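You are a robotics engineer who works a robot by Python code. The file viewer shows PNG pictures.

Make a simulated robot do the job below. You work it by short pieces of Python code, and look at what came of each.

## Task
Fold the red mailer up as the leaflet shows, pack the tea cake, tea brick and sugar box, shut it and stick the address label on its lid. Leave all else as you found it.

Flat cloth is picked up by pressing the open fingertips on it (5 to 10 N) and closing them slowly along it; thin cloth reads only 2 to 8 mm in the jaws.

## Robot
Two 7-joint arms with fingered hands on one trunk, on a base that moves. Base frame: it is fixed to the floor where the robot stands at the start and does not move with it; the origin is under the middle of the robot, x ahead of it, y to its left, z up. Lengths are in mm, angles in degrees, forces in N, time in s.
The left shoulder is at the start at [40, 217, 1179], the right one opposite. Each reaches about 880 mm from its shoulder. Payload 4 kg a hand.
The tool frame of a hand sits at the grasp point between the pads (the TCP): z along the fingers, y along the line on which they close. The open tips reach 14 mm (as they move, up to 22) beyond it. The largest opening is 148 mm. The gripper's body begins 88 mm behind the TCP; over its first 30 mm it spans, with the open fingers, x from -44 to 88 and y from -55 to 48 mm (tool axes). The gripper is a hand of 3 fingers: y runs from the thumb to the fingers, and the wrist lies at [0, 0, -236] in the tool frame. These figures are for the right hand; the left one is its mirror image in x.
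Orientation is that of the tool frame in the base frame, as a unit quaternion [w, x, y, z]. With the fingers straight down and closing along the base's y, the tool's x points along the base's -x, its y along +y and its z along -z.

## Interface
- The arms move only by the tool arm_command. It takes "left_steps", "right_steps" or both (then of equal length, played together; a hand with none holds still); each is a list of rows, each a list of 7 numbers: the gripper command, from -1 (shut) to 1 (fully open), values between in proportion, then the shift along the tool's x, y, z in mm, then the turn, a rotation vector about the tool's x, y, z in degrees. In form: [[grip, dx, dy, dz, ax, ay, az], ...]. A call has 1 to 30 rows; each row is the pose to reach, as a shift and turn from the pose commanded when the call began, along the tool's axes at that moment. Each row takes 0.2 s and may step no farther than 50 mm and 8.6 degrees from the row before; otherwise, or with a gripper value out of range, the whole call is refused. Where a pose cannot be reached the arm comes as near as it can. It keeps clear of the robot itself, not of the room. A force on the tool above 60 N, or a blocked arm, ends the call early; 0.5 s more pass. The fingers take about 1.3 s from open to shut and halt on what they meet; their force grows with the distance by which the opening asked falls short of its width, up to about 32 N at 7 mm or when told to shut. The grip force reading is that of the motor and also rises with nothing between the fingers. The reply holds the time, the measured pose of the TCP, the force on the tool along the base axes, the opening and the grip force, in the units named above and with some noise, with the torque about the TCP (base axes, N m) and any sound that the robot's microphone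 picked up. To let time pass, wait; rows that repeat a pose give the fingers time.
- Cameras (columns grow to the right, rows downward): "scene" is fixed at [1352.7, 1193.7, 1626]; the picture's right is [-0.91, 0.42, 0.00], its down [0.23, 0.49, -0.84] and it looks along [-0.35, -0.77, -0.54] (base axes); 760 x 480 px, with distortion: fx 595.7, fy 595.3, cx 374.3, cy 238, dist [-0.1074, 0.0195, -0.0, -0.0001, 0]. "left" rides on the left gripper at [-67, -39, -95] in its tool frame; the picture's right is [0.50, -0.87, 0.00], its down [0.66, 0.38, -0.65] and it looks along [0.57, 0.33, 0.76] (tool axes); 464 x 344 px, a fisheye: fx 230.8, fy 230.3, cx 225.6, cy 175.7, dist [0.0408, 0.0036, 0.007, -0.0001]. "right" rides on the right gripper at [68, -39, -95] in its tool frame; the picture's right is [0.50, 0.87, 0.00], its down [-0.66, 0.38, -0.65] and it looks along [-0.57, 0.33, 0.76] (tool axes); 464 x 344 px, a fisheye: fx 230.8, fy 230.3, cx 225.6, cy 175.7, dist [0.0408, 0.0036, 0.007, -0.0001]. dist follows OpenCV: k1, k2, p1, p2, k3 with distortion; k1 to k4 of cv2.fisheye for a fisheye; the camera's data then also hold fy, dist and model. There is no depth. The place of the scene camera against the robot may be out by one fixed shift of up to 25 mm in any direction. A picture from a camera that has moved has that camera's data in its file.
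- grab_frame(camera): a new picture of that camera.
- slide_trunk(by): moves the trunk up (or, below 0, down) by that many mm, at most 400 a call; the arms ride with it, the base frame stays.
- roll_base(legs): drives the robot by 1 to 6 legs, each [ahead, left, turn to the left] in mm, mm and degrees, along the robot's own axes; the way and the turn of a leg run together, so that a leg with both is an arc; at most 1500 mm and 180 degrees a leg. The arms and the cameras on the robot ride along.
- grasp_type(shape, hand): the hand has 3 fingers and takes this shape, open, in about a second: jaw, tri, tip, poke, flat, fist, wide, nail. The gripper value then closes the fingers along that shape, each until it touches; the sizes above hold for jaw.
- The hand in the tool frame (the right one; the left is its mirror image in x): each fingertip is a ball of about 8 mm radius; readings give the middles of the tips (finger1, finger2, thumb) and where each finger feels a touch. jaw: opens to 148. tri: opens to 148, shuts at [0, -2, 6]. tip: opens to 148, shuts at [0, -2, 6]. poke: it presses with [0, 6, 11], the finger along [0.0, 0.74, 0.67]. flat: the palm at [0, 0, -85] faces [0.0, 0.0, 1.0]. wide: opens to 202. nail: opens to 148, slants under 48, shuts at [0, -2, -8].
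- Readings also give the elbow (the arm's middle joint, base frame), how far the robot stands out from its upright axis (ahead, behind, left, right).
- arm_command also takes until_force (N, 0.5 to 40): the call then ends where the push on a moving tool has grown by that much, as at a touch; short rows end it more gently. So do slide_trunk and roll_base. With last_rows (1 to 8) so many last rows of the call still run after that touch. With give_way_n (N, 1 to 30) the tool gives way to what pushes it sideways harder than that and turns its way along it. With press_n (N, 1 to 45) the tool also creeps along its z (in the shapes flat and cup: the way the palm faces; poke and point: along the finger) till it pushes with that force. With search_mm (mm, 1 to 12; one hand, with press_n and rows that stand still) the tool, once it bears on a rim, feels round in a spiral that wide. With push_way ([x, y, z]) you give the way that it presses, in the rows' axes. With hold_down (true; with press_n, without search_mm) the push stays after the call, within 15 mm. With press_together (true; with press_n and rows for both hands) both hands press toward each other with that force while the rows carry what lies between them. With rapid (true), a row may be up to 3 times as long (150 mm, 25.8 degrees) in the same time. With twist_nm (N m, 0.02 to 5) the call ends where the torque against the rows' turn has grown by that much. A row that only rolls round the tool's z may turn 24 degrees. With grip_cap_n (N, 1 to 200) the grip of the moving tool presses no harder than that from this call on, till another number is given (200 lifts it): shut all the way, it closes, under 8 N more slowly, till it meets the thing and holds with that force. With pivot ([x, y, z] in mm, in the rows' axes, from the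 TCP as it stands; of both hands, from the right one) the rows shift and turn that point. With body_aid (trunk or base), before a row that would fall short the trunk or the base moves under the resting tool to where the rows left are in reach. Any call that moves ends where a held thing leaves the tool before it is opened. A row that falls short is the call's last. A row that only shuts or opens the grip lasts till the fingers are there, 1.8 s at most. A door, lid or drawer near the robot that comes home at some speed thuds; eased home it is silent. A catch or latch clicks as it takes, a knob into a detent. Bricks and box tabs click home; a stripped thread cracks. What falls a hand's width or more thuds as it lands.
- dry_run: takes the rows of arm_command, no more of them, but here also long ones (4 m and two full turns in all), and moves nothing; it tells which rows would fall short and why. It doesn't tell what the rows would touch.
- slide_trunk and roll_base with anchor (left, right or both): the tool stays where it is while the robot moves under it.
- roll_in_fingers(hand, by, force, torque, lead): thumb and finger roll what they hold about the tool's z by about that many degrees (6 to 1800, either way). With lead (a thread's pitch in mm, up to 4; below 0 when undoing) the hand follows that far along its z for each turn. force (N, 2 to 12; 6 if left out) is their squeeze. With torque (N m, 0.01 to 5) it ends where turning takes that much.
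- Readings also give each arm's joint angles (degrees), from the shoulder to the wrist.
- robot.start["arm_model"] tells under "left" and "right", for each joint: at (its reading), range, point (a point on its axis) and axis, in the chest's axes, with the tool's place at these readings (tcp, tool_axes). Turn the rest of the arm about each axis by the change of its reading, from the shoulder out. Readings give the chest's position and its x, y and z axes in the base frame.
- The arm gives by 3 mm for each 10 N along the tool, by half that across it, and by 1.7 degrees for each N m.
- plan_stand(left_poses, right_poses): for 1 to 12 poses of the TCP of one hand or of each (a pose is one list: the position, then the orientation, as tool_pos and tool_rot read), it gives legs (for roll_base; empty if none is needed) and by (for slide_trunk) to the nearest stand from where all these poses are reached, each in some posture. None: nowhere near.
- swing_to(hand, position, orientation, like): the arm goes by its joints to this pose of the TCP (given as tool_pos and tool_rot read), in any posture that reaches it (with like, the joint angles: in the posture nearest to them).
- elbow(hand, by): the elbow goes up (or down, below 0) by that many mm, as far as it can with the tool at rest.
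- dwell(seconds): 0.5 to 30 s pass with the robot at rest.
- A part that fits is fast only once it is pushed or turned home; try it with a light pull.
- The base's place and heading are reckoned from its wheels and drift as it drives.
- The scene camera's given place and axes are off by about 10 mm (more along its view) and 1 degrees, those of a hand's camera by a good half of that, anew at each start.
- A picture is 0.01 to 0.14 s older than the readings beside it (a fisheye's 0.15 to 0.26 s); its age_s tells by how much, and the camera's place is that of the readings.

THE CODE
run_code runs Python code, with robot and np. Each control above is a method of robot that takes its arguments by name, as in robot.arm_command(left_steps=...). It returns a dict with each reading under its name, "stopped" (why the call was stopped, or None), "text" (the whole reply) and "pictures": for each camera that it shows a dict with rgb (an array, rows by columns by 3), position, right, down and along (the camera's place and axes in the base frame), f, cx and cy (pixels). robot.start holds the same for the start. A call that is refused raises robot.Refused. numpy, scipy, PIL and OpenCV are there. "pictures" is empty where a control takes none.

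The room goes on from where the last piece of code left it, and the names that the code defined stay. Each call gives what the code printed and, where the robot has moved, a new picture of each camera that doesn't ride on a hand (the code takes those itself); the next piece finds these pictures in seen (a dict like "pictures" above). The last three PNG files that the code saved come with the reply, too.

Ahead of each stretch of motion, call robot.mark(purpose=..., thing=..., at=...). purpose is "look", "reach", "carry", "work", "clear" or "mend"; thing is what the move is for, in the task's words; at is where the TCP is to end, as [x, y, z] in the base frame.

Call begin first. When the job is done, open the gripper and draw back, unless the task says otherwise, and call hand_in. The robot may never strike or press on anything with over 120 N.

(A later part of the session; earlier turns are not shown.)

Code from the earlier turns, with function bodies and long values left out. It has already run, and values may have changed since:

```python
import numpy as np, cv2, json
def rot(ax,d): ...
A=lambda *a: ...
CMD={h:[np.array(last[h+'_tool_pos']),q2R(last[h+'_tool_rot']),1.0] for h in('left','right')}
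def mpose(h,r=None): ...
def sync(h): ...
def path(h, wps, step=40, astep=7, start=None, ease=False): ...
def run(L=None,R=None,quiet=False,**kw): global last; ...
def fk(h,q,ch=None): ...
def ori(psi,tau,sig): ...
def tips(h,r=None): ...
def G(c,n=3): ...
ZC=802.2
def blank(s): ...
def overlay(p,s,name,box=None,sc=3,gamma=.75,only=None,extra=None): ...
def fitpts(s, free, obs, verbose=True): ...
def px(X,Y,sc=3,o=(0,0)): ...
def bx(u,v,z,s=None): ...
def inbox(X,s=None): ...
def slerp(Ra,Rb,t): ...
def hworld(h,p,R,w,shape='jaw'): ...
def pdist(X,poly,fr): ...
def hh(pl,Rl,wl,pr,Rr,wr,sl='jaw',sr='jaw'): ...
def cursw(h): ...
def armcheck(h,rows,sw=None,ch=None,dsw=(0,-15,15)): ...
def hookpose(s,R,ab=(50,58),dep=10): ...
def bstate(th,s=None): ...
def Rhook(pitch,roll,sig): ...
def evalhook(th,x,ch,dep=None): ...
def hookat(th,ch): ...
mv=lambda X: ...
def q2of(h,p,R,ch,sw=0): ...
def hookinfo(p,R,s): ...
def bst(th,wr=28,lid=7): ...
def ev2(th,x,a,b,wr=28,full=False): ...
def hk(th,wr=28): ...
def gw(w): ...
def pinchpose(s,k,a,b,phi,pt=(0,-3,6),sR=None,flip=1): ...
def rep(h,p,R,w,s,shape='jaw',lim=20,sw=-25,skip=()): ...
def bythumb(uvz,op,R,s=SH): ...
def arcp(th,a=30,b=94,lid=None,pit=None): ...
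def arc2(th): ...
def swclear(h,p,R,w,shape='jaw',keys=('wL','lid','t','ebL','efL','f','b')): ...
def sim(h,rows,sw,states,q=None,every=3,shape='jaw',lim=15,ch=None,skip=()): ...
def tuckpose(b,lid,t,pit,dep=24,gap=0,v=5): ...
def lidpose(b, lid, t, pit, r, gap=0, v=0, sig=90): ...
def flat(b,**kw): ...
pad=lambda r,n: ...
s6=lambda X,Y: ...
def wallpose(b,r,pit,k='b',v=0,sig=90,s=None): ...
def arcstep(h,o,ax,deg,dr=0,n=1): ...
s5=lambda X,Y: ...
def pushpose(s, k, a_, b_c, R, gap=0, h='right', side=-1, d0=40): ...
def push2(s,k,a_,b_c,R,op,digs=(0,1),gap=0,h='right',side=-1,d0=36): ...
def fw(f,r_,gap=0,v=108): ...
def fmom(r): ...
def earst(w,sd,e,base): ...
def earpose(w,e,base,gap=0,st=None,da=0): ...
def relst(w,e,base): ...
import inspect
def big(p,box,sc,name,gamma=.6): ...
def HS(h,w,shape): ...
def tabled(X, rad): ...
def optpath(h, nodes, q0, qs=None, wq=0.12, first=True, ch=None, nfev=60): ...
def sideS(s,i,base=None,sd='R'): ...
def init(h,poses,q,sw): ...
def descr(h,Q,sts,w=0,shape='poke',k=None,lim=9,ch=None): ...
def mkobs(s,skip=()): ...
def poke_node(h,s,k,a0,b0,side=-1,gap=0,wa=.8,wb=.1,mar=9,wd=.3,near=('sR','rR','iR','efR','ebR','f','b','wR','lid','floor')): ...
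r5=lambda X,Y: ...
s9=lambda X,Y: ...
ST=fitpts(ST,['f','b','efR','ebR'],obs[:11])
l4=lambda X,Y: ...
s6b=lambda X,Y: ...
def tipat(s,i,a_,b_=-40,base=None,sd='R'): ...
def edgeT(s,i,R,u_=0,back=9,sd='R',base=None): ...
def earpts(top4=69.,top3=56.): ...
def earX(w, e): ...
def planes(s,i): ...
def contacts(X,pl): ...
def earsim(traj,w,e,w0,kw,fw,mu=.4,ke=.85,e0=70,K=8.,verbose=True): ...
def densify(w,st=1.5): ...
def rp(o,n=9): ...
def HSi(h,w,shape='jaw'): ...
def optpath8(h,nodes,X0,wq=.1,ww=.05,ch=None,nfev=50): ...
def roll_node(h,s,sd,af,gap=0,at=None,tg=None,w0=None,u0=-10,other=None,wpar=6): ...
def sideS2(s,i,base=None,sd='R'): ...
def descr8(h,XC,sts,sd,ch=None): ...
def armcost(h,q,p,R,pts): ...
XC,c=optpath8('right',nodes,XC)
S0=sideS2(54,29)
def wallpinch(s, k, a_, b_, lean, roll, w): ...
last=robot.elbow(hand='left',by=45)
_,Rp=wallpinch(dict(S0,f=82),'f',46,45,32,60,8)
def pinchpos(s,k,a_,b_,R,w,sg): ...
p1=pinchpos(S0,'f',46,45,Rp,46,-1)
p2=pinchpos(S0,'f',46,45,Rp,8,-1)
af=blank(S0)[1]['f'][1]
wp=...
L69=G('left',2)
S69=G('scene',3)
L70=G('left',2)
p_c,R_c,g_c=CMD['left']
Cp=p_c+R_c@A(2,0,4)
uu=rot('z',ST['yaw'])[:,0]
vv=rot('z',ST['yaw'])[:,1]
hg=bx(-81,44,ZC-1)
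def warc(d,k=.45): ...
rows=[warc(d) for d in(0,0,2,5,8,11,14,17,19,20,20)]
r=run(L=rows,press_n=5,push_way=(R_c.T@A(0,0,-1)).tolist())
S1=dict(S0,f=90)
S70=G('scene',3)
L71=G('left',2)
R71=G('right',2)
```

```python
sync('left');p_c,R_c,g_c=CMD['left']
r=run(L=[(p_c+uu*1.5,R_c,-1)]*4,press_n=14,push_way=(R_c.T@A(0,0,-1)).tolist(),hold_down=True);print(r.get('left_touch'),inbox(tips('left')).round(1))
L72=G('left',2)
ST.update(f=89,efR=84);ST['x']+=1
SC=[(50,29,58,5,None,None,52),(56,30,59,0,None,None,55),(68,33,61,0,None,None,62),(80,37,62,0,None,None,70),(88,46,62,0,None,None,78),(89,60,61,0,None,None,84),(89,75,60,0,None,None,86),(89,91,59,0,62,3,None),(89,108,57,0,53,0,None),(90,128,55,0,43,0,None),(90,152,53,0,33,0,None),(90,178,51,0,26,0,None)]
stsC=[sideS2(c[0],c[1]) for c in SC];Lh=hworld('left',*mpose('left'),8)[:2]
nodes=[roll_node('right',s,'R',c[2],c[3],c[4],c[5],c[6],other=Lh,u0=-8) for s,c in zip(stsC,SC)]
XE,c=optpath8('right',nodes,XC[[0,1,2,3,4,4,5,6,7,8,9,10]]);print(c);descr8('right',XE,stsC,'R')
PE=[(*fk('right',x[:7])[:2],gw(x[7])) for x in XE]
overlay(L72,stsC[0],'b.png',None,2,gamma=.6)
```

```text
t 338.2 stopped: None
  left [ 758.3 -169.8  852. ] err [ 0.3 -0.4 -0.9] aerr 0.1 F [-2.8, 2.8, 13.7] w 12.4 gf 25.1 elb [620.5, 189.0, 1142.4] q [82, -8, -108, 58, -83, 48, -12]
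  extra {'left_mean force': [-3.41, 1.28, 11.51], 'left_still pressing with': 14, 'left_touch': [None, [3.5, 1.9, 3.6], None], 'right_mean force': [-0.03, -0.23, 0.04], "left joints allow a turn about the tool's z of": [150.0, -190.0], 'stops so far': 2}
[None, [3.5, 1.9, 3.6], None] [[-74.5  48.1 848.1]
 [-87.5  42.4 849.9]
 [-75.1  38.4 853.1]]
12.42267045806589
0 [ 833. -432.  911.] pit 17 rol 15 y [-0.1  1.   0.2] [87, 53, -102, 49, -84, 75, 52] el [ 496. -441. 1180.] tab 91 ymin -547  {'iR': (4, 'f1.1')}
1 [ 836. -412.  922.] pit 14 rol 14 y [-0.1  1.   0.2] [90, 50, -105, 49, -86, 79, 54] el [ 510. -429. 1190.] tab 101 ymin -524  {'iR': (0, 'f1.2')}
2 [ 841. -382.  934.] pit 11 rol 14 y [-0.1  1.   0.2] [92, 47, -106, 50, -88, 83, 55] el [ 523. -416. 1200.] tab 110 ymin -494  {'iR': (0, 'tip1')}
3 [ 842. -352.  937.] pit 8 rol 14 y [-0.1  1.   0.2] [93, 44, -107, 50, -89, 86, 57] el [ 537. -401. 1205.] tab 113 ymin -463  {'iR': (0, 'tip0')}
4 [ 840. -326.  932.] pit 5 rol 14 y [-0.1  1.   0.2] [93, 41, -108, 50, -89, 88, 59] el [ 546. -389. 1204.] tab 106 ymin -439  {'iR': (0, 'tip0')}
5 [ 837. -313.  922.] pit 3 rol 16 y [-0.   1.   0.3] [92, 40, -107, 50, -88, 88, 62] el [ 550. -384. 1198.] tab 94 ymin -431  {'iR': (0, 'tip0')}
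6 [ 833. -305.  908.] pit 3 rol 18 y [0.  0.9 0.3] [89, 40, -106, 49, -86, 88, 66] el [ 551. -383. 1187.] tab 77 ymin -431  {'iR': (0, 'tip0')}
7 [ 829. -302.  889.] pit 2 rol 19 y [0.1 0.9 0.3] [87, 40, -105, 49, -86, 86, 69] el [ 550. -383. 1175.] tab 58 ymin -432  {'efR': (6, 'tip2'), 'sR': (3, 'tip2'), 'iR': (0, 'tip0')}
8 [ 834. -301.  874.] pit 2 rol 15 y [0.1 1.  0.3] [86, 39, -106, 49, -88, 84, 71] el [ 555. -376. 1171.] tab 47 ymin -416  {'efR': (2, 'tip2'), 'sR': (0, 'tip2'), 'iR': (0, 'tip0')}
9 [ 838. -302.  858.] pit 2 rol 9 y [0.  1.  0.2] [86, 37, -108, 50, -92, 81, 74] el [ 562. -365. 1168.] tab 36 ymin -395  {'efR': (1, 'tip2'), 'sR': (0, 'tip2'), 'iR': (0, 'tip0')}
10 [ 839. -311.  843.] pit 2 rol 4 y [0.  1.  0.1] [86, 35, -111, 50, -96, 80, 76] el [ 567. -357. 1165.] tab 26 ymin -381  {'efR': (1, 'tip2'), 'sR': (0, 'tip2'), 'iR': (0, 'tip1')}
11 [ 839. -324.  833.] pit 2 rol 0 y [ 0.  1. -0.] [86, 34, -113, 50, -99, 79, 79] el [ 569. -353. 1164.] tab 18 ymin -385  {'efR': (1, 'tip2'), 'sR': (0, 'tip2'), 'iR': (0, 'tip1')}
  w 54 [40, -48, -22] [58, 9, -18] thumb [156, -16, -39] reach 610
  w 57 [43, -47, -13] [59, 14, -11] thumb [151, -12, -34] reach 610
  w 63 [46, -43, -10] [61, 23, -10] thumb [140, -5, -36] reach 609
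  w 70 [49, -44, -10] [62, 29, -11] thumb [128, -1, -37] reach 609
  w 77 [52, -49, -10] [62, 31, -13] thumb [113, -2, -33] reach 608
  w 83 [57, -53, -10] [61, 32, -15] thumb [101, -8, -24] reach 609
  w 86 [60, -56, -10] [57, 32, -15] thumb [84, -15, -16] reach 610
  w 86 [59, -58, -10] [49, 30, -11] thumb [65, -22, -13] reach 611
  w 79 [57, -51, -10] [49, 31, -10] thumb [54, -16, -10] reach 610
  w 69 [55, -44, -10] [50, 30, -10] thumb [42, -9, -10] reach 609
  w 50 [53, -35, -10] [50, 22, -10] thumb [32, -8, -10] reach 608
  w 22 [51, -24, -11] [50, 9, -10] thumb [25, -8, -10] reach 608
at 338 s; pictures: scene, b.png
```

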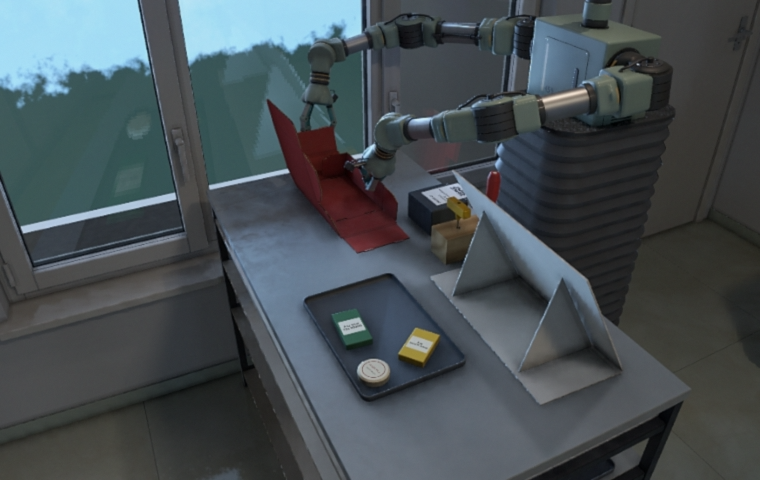

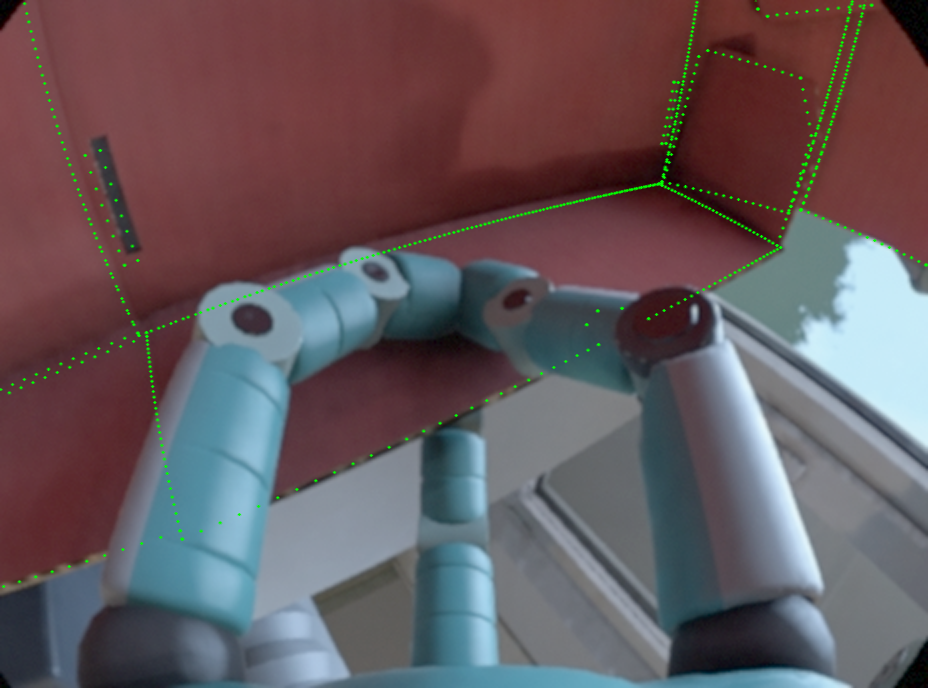

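```python
robot.mark(purpose='work',thing='right inner panel of the red mailer',at=PE[5][0].round().tolist())
r=run(R=path('right',PE[1:6],step=13)+[PE[5]]*2);print(r.get('right_touch'),inbox(tips('right')).round(1))
R73=G('right',2);S73=G('scene',3);L73=G('left',2);s_t=stsC[5];overlay(R73,s_t,'c.png',None,2);overlay(S73,s_t,'a.png',(240,80,440,240),6,gamma=.6);overlay(L73,s_t,'b.png',(290,0,464,160),6,gamma=.5)
```

```text
t 341.4 stopped: None
  right [ 840.  -313.8  920.5] err [ 3.5 -0.5 -1.8] aerr 1.0 F [0.2, -2.2, 1.7] w 82.8 gf 0.0 elb [548.9, -389.0, 1196.5] q [91, 42, -105, 52, -91, 88, 64]
  extra {'left_mean force': [-2.38, 2.98, 14.35], 'left_still pressing with': 14, 'left_touch': [None, [3.6, 2.4, 3.5], None], 'right_mean force': [0.62, -1.46, 1.73], 'right_touch': [[41.2, 27.6, 14.7], None, None], "right joints allow a turn about the tool's z of": [110.0, -230.0], 'stops so far': 2}
[[41.2, 27.6, 14.7], None, None] [[ -49.8  -80.1  917.1]
 [  36.5  -77.   924.5]
 [  -3.6 -150.8  901.8]]
at 341 s; pictures: scene, c.png, a.png, b.png
```

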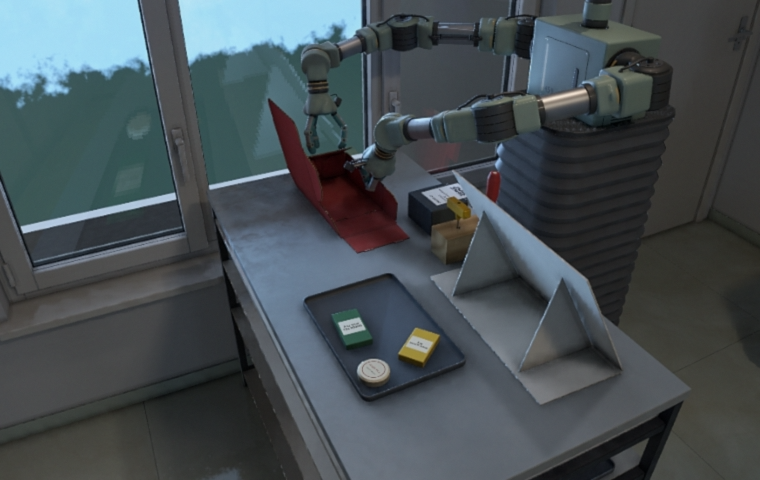

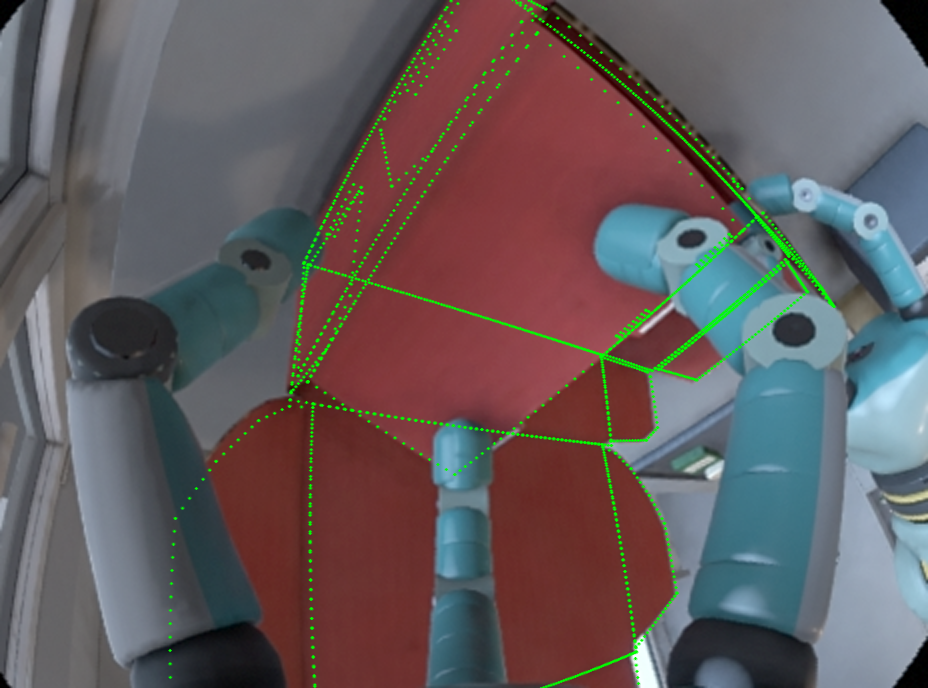

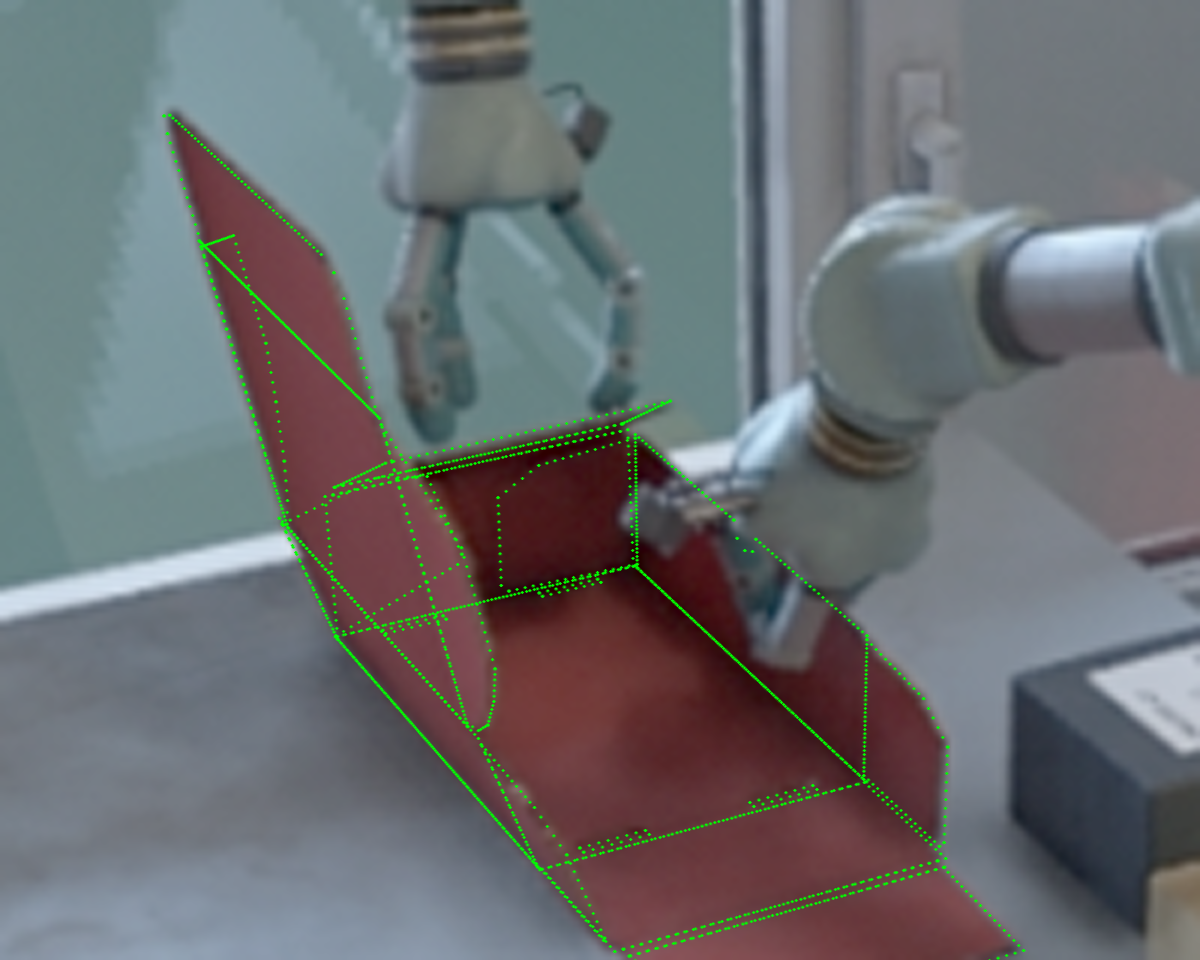

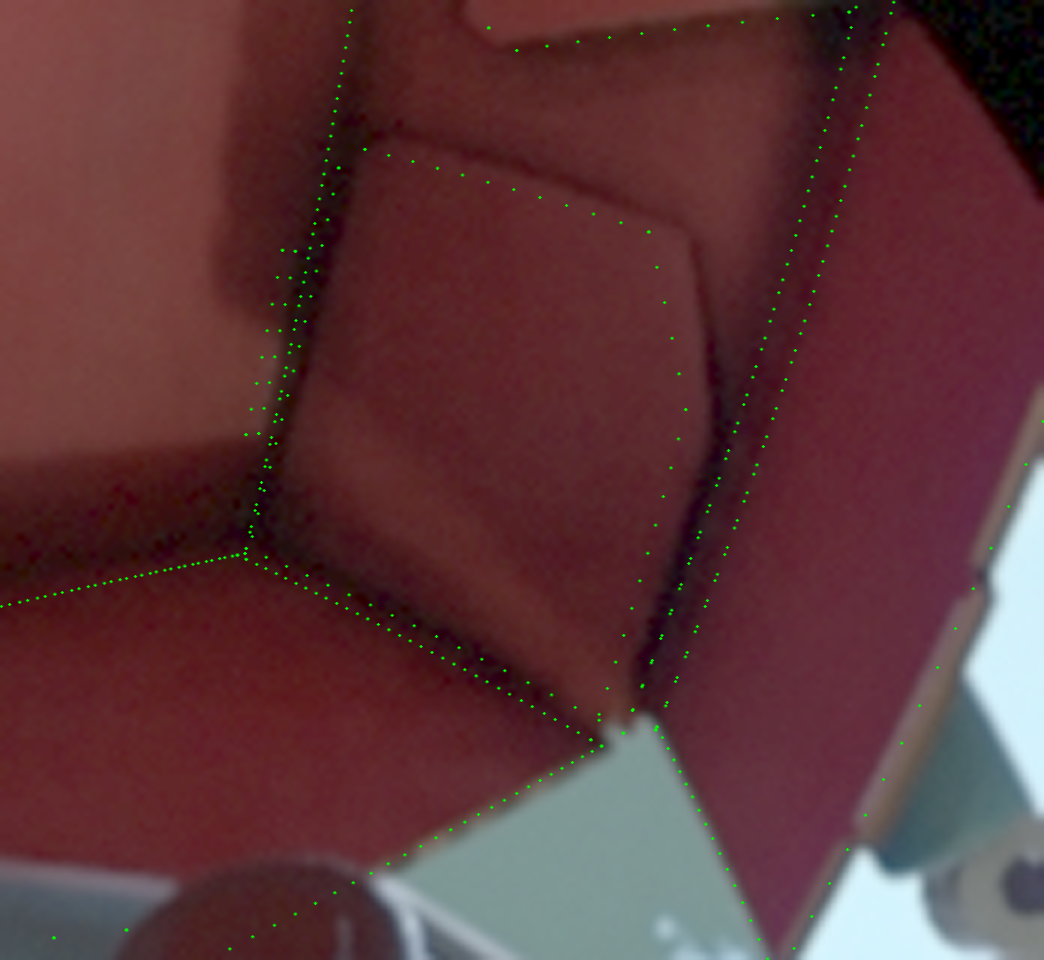

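```python
robot.mark(purpose='work',thing='right inner panel of the red mailer',at=PE[7][0].round().tolist())
off=A(-2,0,1)
rows=path('right',[(p+off,R,g) for p,R,g in PE[6:8]],step=5)
r=run(R=rows+rows[-1:]*2,until_force=10);print(r.get('right_touch'),inbox(tips('right')).round(1))
R74=G('right',2);S74=G('scene',3);L74=G('left',2);s_t=dict(stsC[7],b=80);overlay(R74,s_t,'c.png',None,2);overlay(S74,s_t,'a.png',(240,80,440,240),6,gamma=.6);overlay(L74,s_t,'b.png',(290,0,464,160),6,gamma=.45)
```

```text
t 343.6 stopped: stopped in row 9 (right hand): the force on the tool changed by as much as was asked; the commanded pose now lies on the row's line, as far along as the tool got
  right [ 832.3 -305.3  901.3] err [ 5.2 -2.8 10.9] aerr 1.9 F [1.2, -1.3, 2.2] w 88.6 gf 0.1 elb [548.7, -384.1, 1181.5] q [88, 41, -104, 50, -88, 89, 67]
  extra {'left_still pressing with': 14, 'left_touch': [None, [4.2, 2.1, 1.4], None], 'right_touch': [[51.7, 25.4, 16.0], None, None], "right joints allow a turn about the tool's z of": [100.0, -240.0], 'stops so far': 2, 'stopped in row 9 (right hand)': "the force on the tool changed by as much as was asked; the commanded pose now lies on the row's line, as far along as the tool got"}
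[[51.7, 25.4, 16.0], None, None] [[ -58.7  -62.1  903. ]
 [  32.8  -72.5  904.7]
 [ -16.5 -141.1  879.2]]
at 344 s; pictures: scene, c.png, a.png, b.png
```

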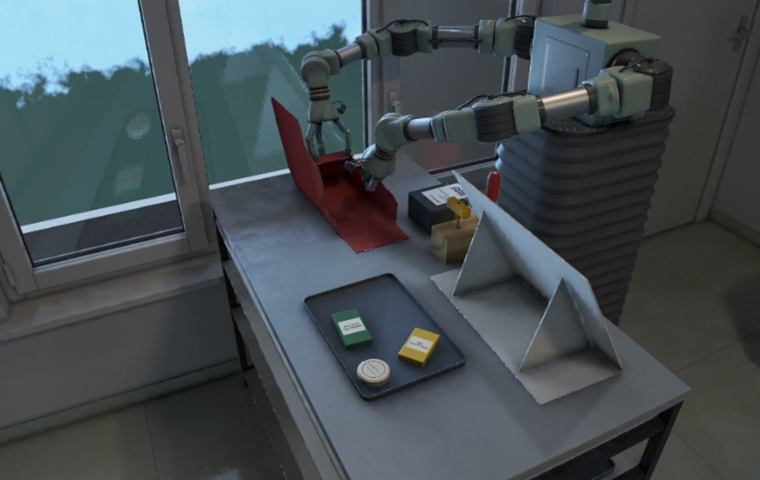

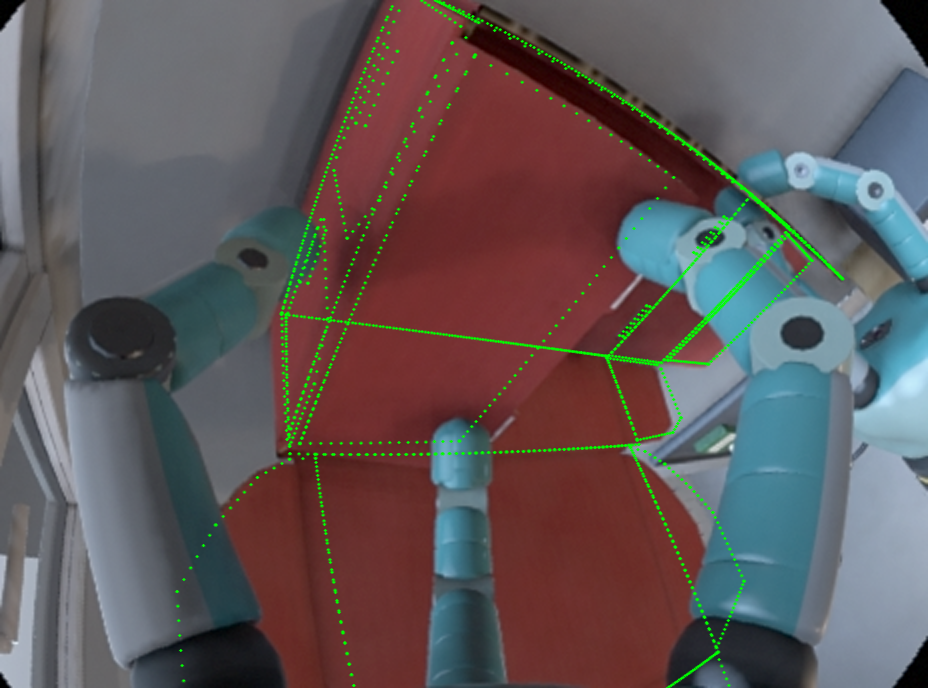

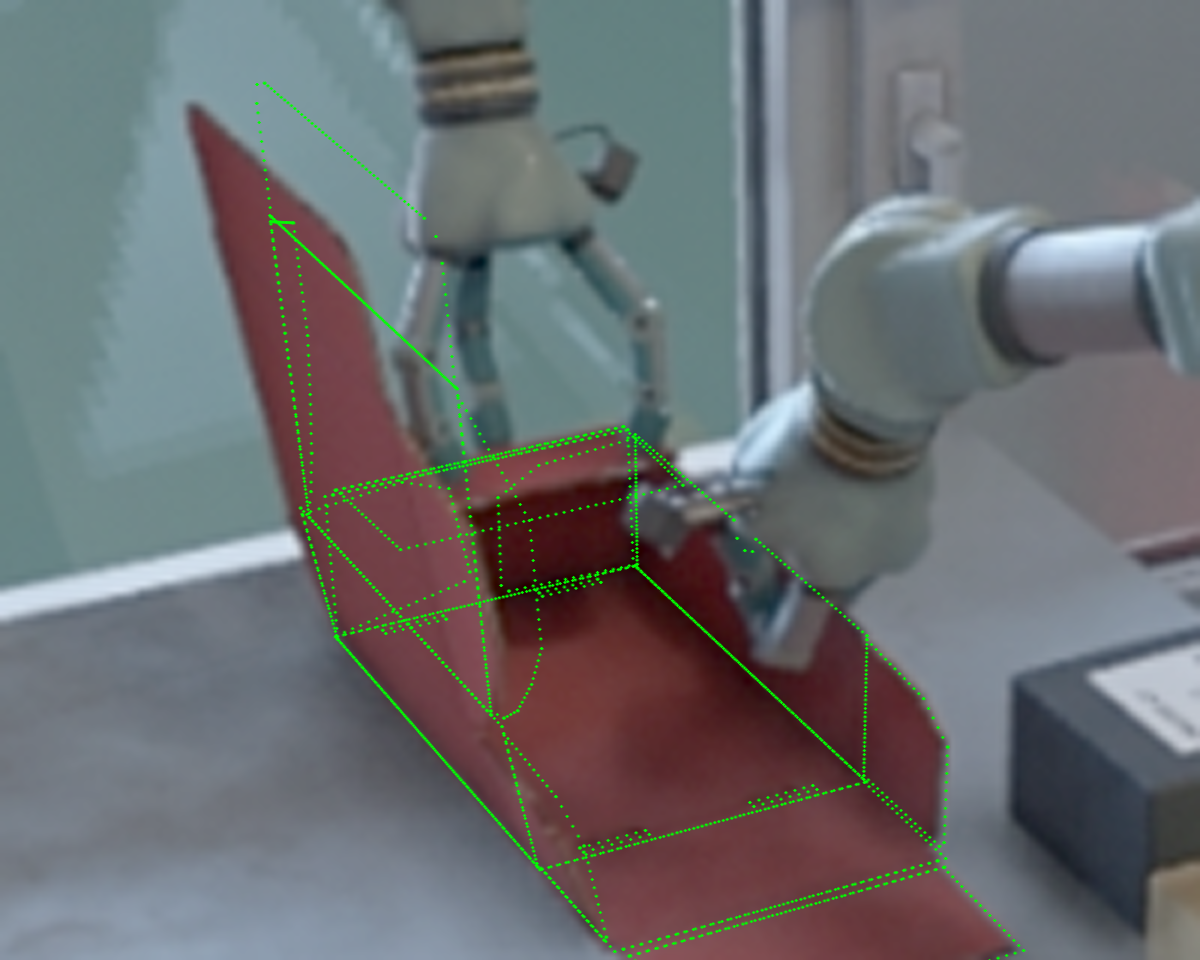

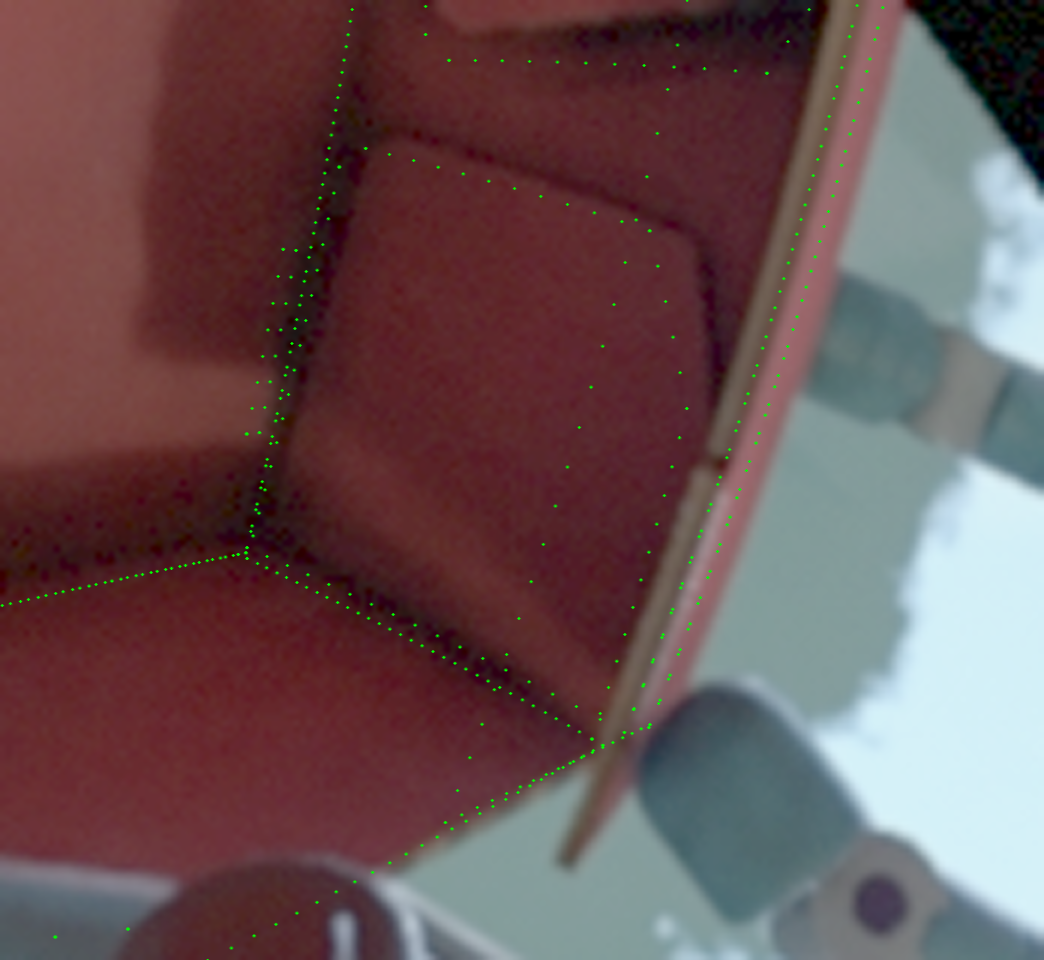

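```python
src=inspect.getsource(blank).replace("(74,54),(52,67),(0,71.5)","(74,58.5),(52,71.5),(0,72)");print('(52,71.5)' in src)
open('/tmp/blank2.py','w').write(src);exec(compile(src,'/tmp/blank2.py','exec'))
big(R74,(180,0,400,130),5,'c.png',.5);big(L74,(0,0,464,344),2,'b.png',.5);big(S74,(250,90,420,260),6,'a.png',.55)
```

```text
True
at 344 s; pictures: c.png, b.png, a.png
```

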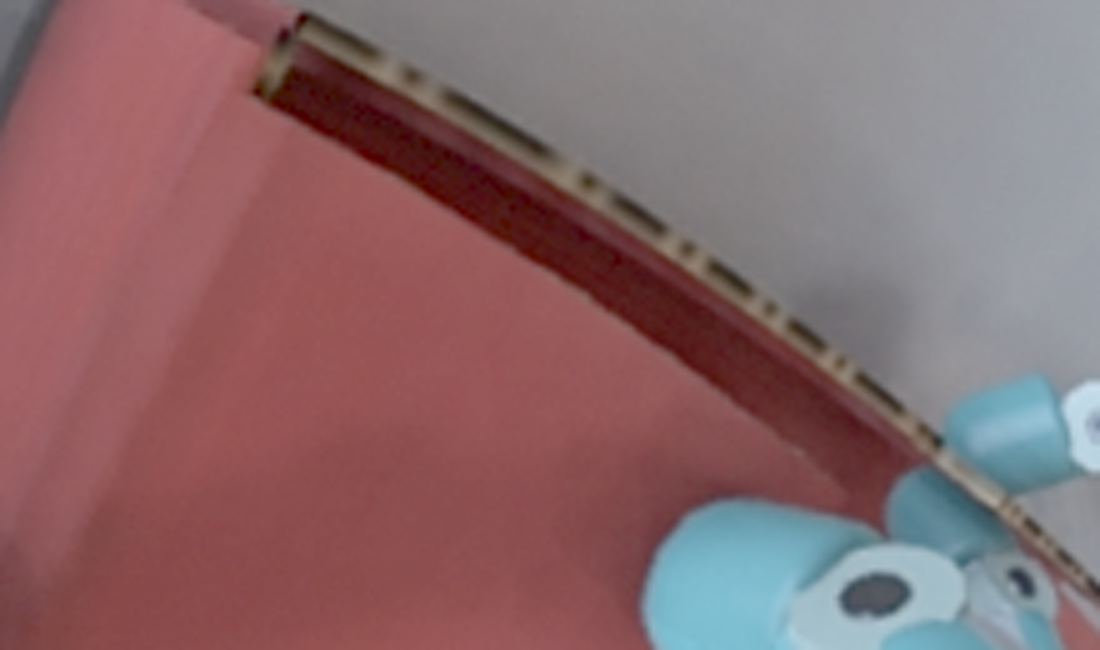

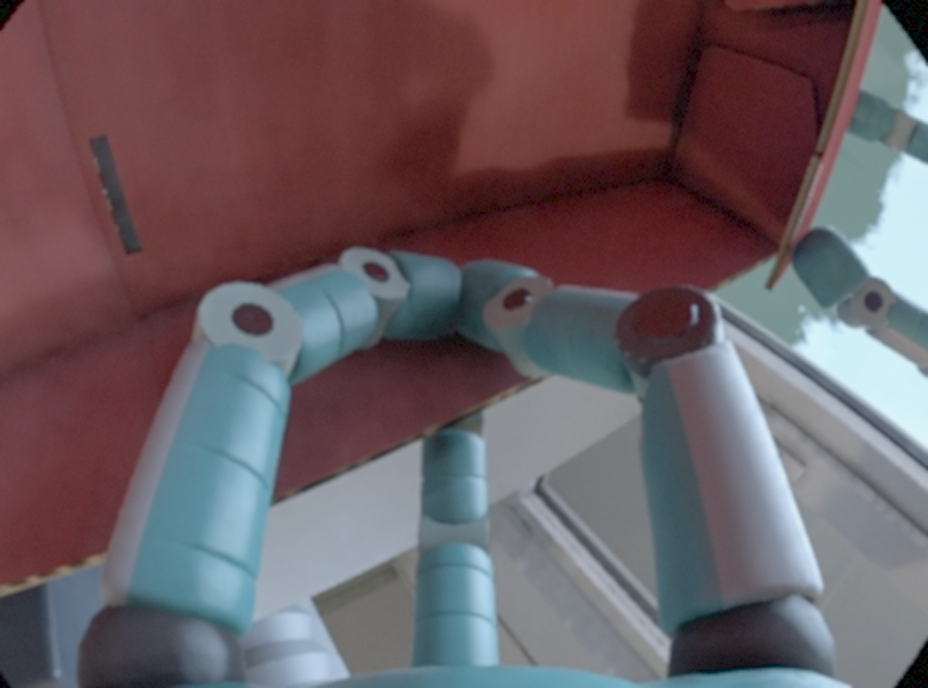

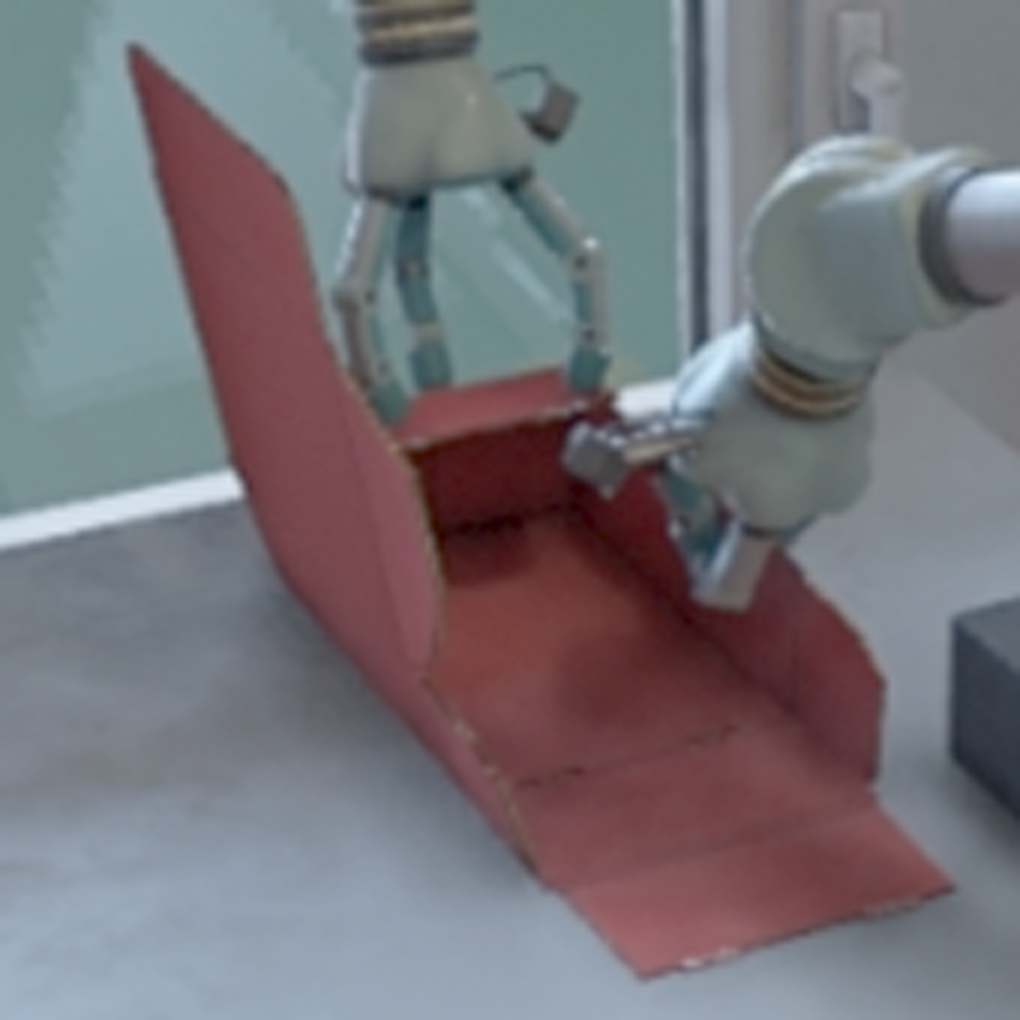

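```python
sx=lambda X,Y:px(X,Y,6,(250,90));rx=lambda X,Y:px(X,Y,5,(180,0));lx=lambda X,Y:px(X,Y,6,(290,0))
obs=[(S74,'iL',1,sx(955,887)),(S74,'iL',2,sx(642,978)),(S74,'t',1,sx(132,45)),(S74,'lid',3,sx(425,680)),
(L74,'floor',1,px(135,322,2)),(L74,'slotLf',(-26,116.5),px(98,137,2)),(L74,'slotLf',(-58,116.5),px(133,252,2)),(L74,'floor',0,px(665,180,2)),(L74,'iR',1,lx(563,865)),(L74,'efR',3,lx(692,238)),(L74,'ebR',2,lx(455,33)),
(R74,'efR',5,rx(303,22)),(R74,'iR',1,rx(850,497)),(R74,'iR',3,px(283,452,2)),(R74,'lid',3,px(625,452,2)),(R74,'iR',0,rx(262,100))]
t=fitpts(dict(s_t,b=74,sR=90,iR=78,ebR=100,f=88),['x','y','yaw','sR','iR','ebR','efR','b','f','lid'],obs);ST74=t
o,a,b,n=blank(t)[1]['iR'];T=tips('right');print('tips a,b,n',((T-o)@np.array([a,b,n]).T).round(1),inbox(T,t).round(1),inbox(tips('left'),t).round(1))
Pn,F=blank(t)
for k in('efR','ebR'): print(k,((Pn[k]-o)@n).round(1)[3:],((Pn[k]-o)@a).round(1)[3:],inbox(Pn[k],t)[3:].round())
overlay(R74,t,'c.png',None,2);overlay(S74,t,'a.png',(240,80,440,260),5,gamma=.6);overlay(L74,t,'b.png',None,2,gamma=.5)
```

```text
{'x': 842.0, 'y': -212.5, 'yaw': 2.2, 'sR': 87.7, 'iR': 81.8, 'ebR': 100.9, 'efR': 88.8, 'b': 74.7, 'f': 87.7, 'lid': 6.7} res [-1.2  1.  -1.1  0.5  0.3  2.1 -3.3 -3.6  1.2  1.9 -0.8  0.4 -0.7 -0.5 -1.5  2.8  0.4  1.1 -0.4  4.  -0.6  0.7 -1.4  0.1 -3.9 -0.2  1.1 -5.2 -5.
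 -0.6 -0.5  3.4]
tips a,b,n [[ 64.4 -58.8  -9.6]
 [ 56.2  32.9 -12.8]
 [-16.8 -15.   -0.5]] [[ -58.8  -60.8  903. ]
 [  32.9  -69.3  904.7]
 [ -15.  -138.9  879.2]] [[-77.5  49.3 847.8]
 [-90.3  43.3 849.6]
 [-77.9  39.5 852.8]]
efR [18.   6.1  7.9] [-3.  -0.4  0.4] [[  -9. -122.  864.]
 [ -32. -122.  876.]
 [ -84. -120.  874.]]
ebR [ 6.9 -0.6 10.3] [14.8 11.9 -0.1] [[  26. -107.  878.]
 [  51. -111.  885.]
 [ 100. -120.  872.]]
at 344 s; pictures: c.png, a.png, b.png
```

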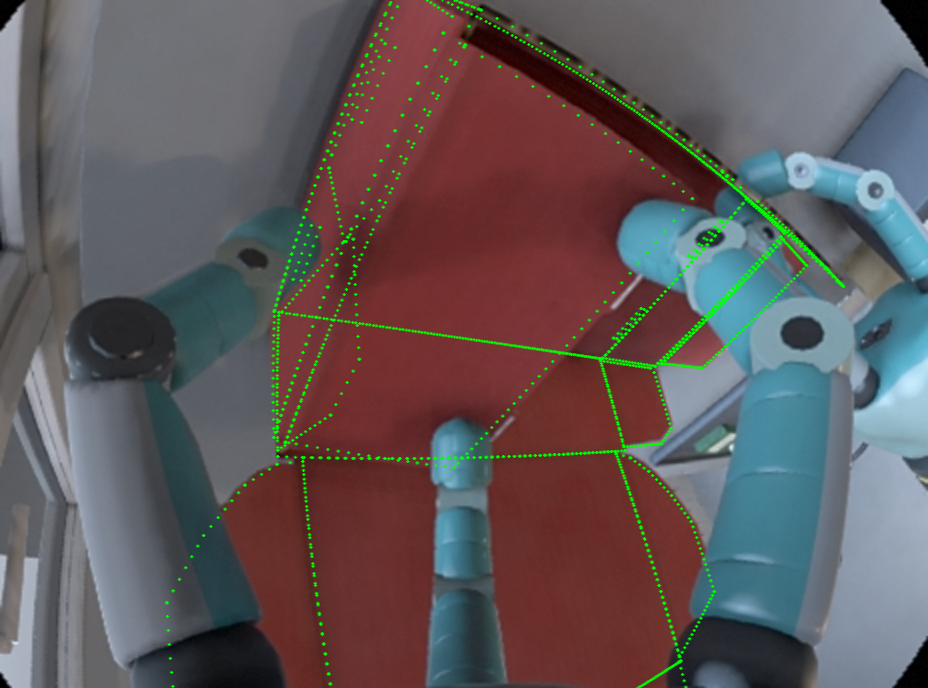

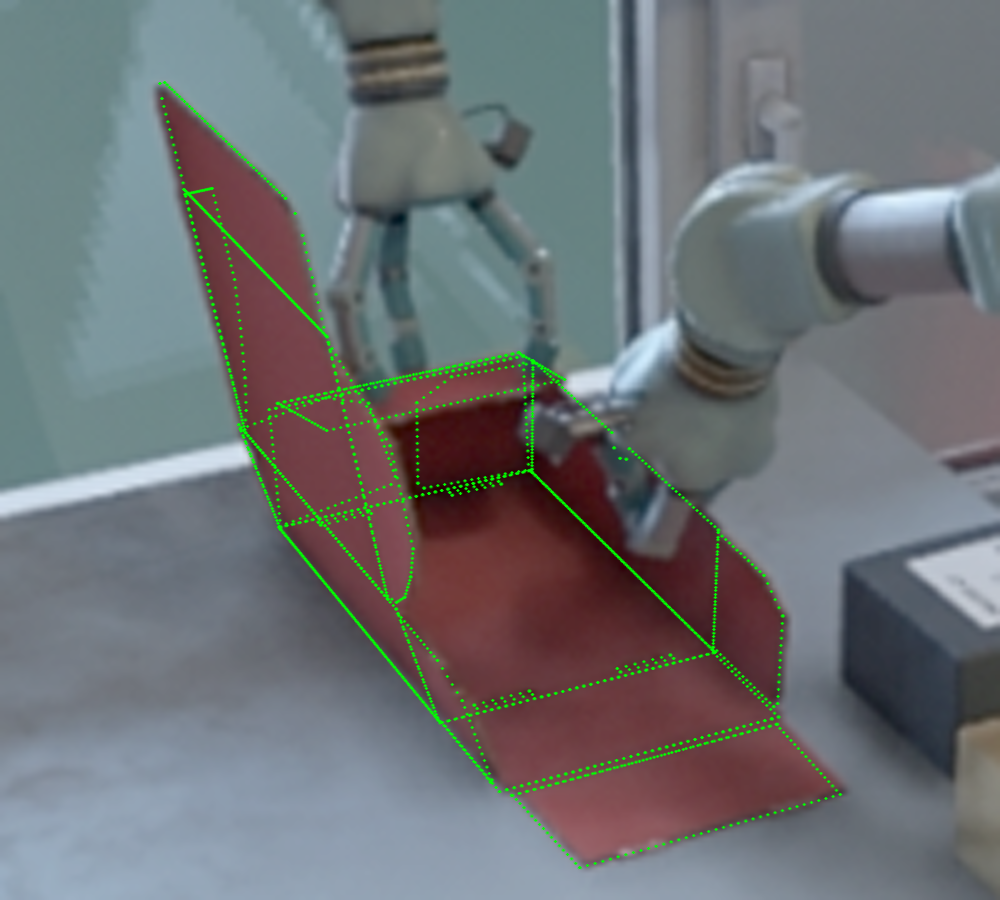

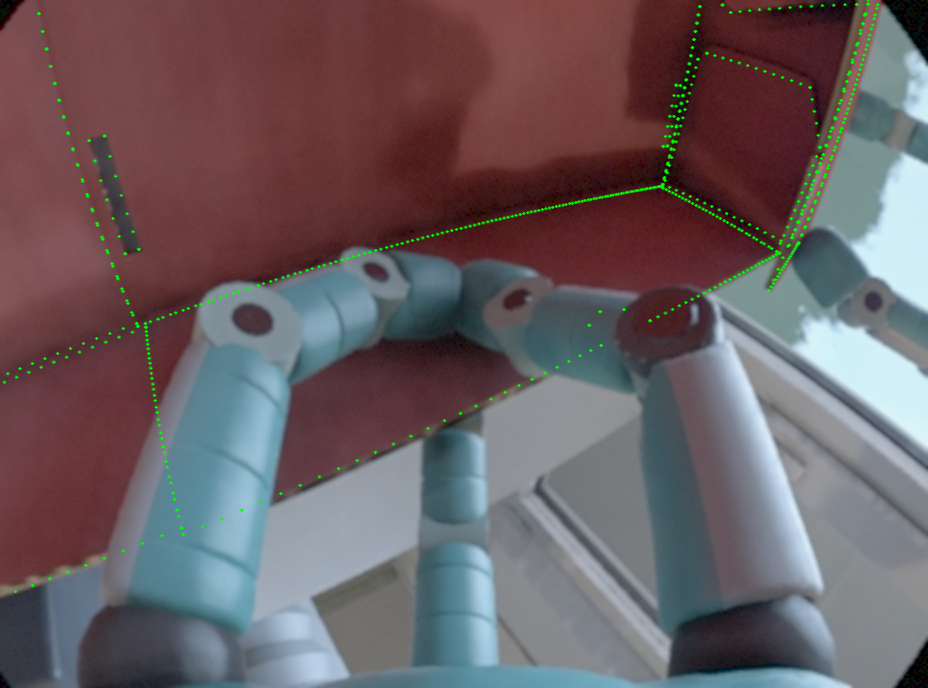

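```python
ST=dict(ST74)
def corner_node(h,s,af,an,at,tg=0,ng=0,other=None,w0=None,gap=0):
    ob=mkobs(s);o,a,b,n=ob['iR'][1];o2,a2,b2,n2=ob['sR'][1];o3,a3,b3,n3=ob['f'][1];_,tag=HS(h,0,'jaw')
    fd=np.isin(tag,['tip1','f1.2']);nd=np.isin(tag,['tip0','f0.2']);td=np.isin(tag,['tip2','f2.2']);i0,i1,i2=[np.where(tag=='tip%d'%k)[0][0] for k in range(3)]
    near=('sR','rR','iR','efR','ebR','f','b','wR','lid','floor')
    def r(p,R,w):
        S_,_=HSi(h,w);X=S_[:,:3]@R.T+p;rad=S_[:,3];c=X[i1]-o;c3=X[i0]-o3;c2=X[i2]-o2
        out=[[.5*(c@a-af),1.5*(-(c@n)-10.2-gap),.25*(c3@a3-an),max(0,c3@a3-65),1.5*(-(c3@n3)-10.2-ng),max(0,-110-c3@b3),max(0,w-140),max(0,6-w),.2*(c2@a2-at),max(0,c2@a2-67),1.2*(-(c2@n2)-10.2-tg),max(0,-73-c2@b2)]]
        if w0 is not None: out.append([.1*(w-w0)])
        for kk in near:
            dd=pdist(X,*ob[kk])-rad;m=np.full(len(X),6.)
            if kk=='iR': m[fd]=0;m[tag=='f1.1']=1;m[td]=2;m[nd]=2
            if kk=='f': m[nd]=-.3;m[fd]=3;m[td]=2
            if kk in('sR','rR','efR','ebR'): m[td]=0;m[fd]=3;m[tag=='f2.1']=2;m[nd]=0
            out.append(.9*np.maximum(0,m-dd))
        out.append(.6*np.maximum(0,5-tabled(X,rad)));out.append(.5*np.maximum(0,-548-(X[:,1]-rad)))
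        if other is not None: out.append(.5*np.maximum(0,10-(np.linalg.norm(X[:,None]-other[0][None],axis=2)-other[1][None]).min(1)+rad))
        return np.concatenate(out)
    return r
def cS(s,i,b=90): return dict(ST,sR=s,iR=i,f=89.5,b=b,efR=89,ebR=89)
SK=[(88,81,56,62,62,4),(89,96,56,56,56,2),(89,112,55,48,49,0),(90,128,54,41,42,0),(90,145,52,34,35,0),(90,162,50,29,30,0),(90,178,48,26,27,0)]
stsK=[cS(c[0],c[1],75 if j==0 else 90) for j,c in enumerate(SK)];Lh=hworld('left',*mpose('left'),8)[:2]
nodes=[corner_node('right',s,*c[2:],other=Lh if j==0 else None) for j,(s,c) in enumerate(zip(stsK,SK))]
ws=[88,84,76,66,54,38,22];poses=[]
for s,c,w,rl,pt in zip(stsK,SK,ws,[14,14,11,8,5,2,0],[22,20,15,10,6,4,3]):
    R=rot('z',2.2)@rot('x',rl)@ori(0,pt,0);o,a,b,n=blank(s)[1]['iR'];r_=w/2+8;poses.append((o+a*c[2]+b*(-91+r_*1.73*np.cos(np.radians(pt)))-n*10-R@A(-.866*r_,r_/2,6),R))
q0=np.array(last['right_joint angles'],float);X0=np.c_[init('right',poses,q0,cursw('right')),ws]
XK,c=optpath8('right',nodes,X0,wq=.07);print(c);descr8('right',XK,stsK,'R')
PK=[(*fk('right',x[:7])[:2],gw(x[7])) for x in XK]
for (p,R,g),s in zip(PK,stsK):
    S_,tag=HSi('right',(g+1)*74);X=S_[:,:3]@R.T+p;print(inbox(np.array([X[tag=='tip%d'%k][0] for k in range(3)])-A(0,0,ZC),s).round().tolist())
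print(hh(*mpose('left'),8,*PK[0][:2],(PK[0][2]+1)*74))
```

```text
2.414889946300825
0 [ 793. -308.  883.] pit 24 rol 18 y [-0.1  1.   0.3] [85, 62, -104, 90, -98, 49, 96] el [ 451. -475. 1173.] tab 56 ymin -431  {'f': (0, 'tip0'), 'sR': (4, 'tip2'), 'iR': (0, 'tip1')}
1 [ 794. -305.  873.] pit 18 rol 13 y [-0.1  1.   0.2] [87, 57, -105, 86, -102, 57, 93] el [ 473. -460. 1176.] tab 49 ymin -413  {'f': (0, 'tip0'), 'efR': (5, 'tip2'), 'sR': (2, 'tip2'), 'iR': (0, 'tip1')}
2 [ 793. -305.  863.] pit 13 rol 9 y [-0.1  1.   0.1] [87, 54, -106, 83, -104, 64, 91] el [ 492. -446. 1177.] tab 42 ymin -397  {'f': (0, 'tip0'), 'efR': (3, 'tip2'), 'sR': (0, 'tip2'), 'iR': (0, 'tip1')}
3 [ 790. -308.  853.] pit 9 rol 5 y [-0.1  1.   0.1] [87, 50, -108, 80, -107, 70, 90] el [ 508. -432. 1176.] tab 34 ymin -388  {'f': (0, 'tip0'), 'efR': (2, 'tip2'), 'sR': (0, 'tip2'), 'iR': (0, 'tip1')}
4 [ 785. -315.  845.] pit 6 rol 2 y [-0.1  1.   0. ] [87, 49, -108, 78, -110, 74, 89] el [ 516. -424. 1173.] tab 27 ymin -389  {'f': (0, 'tip0'), 'efR': (2, 'tip2'), 'sR': (0, 'tip2'), 'iR': (0, 'tip1')}
5 [ 778. -322.  838.] pit 4 rol 0 y [-0.1  1.  -0. ] [86, 48, -108, 78, -112, 77, 88] el [ 518. -422. 1170.] tab 22 ymin -393  {'f': (0, 'tip0'), 'efR': (2, 'tip2'), 'sR': (0, 'tip2'), 'iR': (0, 'tip1')}
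6 [ 771. -331.  835.] pit 2 rol -1 y [-0.1  1.  -0. ] [85, 49, -107, 78, -114, 80, 88] el [ 516. -423. 1167.] tab 20 ymin -398  {'f': (0, 'tip0'), 'efR': (2, 'tip2'), 'sR': (0, 'tip2'), 'iR': (0, 'tip1')}
  w 84 [51, -92, 26] [56, -14, -10] thumb [62, -45, -14] reach 502
  w 80 [54, -92, 19] [56, -13, -10] thumb [56, -43, -12] reach 512
  w 74 [56, -92, 11] [55, -17, -10] thumb [49, -45, -10] reach 523
  w 65 [55, -92, 5] [54, -23, -10] thumb [42, -49, -10] reach 532
  w 52 [53, -91, 0] [52, -34, -10] thumb [36, -56, -10] reach 538
  w 36 [51, -91, -4] [50, -47, -10] thumb [30, -65, -10] reach 541
  w 19 [49, -91, -7] [48, -61, -10] thumb [27, -73, -10] reach 541
[[-92.0, -67.0, 64.0], [-14.0, -69.0, 100.0], [-45.0, -139.0, 62.0]]
[[-92.0, -68.0, 56.0], [-13.0, -64.0, 84.0], [-43.0, -136.0, 56.0]]
[[-92.0, -72.0, 48.0], [-17.0, -64.0, 68.0], [-45.0, -134.0, 49.0]]
[[-92.0, -77.0, 40.0], [-23.0, -69.0, 53.0], [-49.0, -133.0, 42.0]]
[[-91.0, -86.0, 33.0], [-34.0, -79.0, 40.0], [-56.0, -133.0, 36.0]]
[[-91.0, -97.0, 28.0], [-47.0, -92.0, 32.0], [-65.0, -133.0, 30.0]]
[[-91.0, -109.0, 26.0], [-61.0, -105.0, 27.0], [-73.0, -133.0, 27.0]]
(84, 'f2.1', 'tip0')
at 344 s; pictures: none, as the robot has not moved
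```

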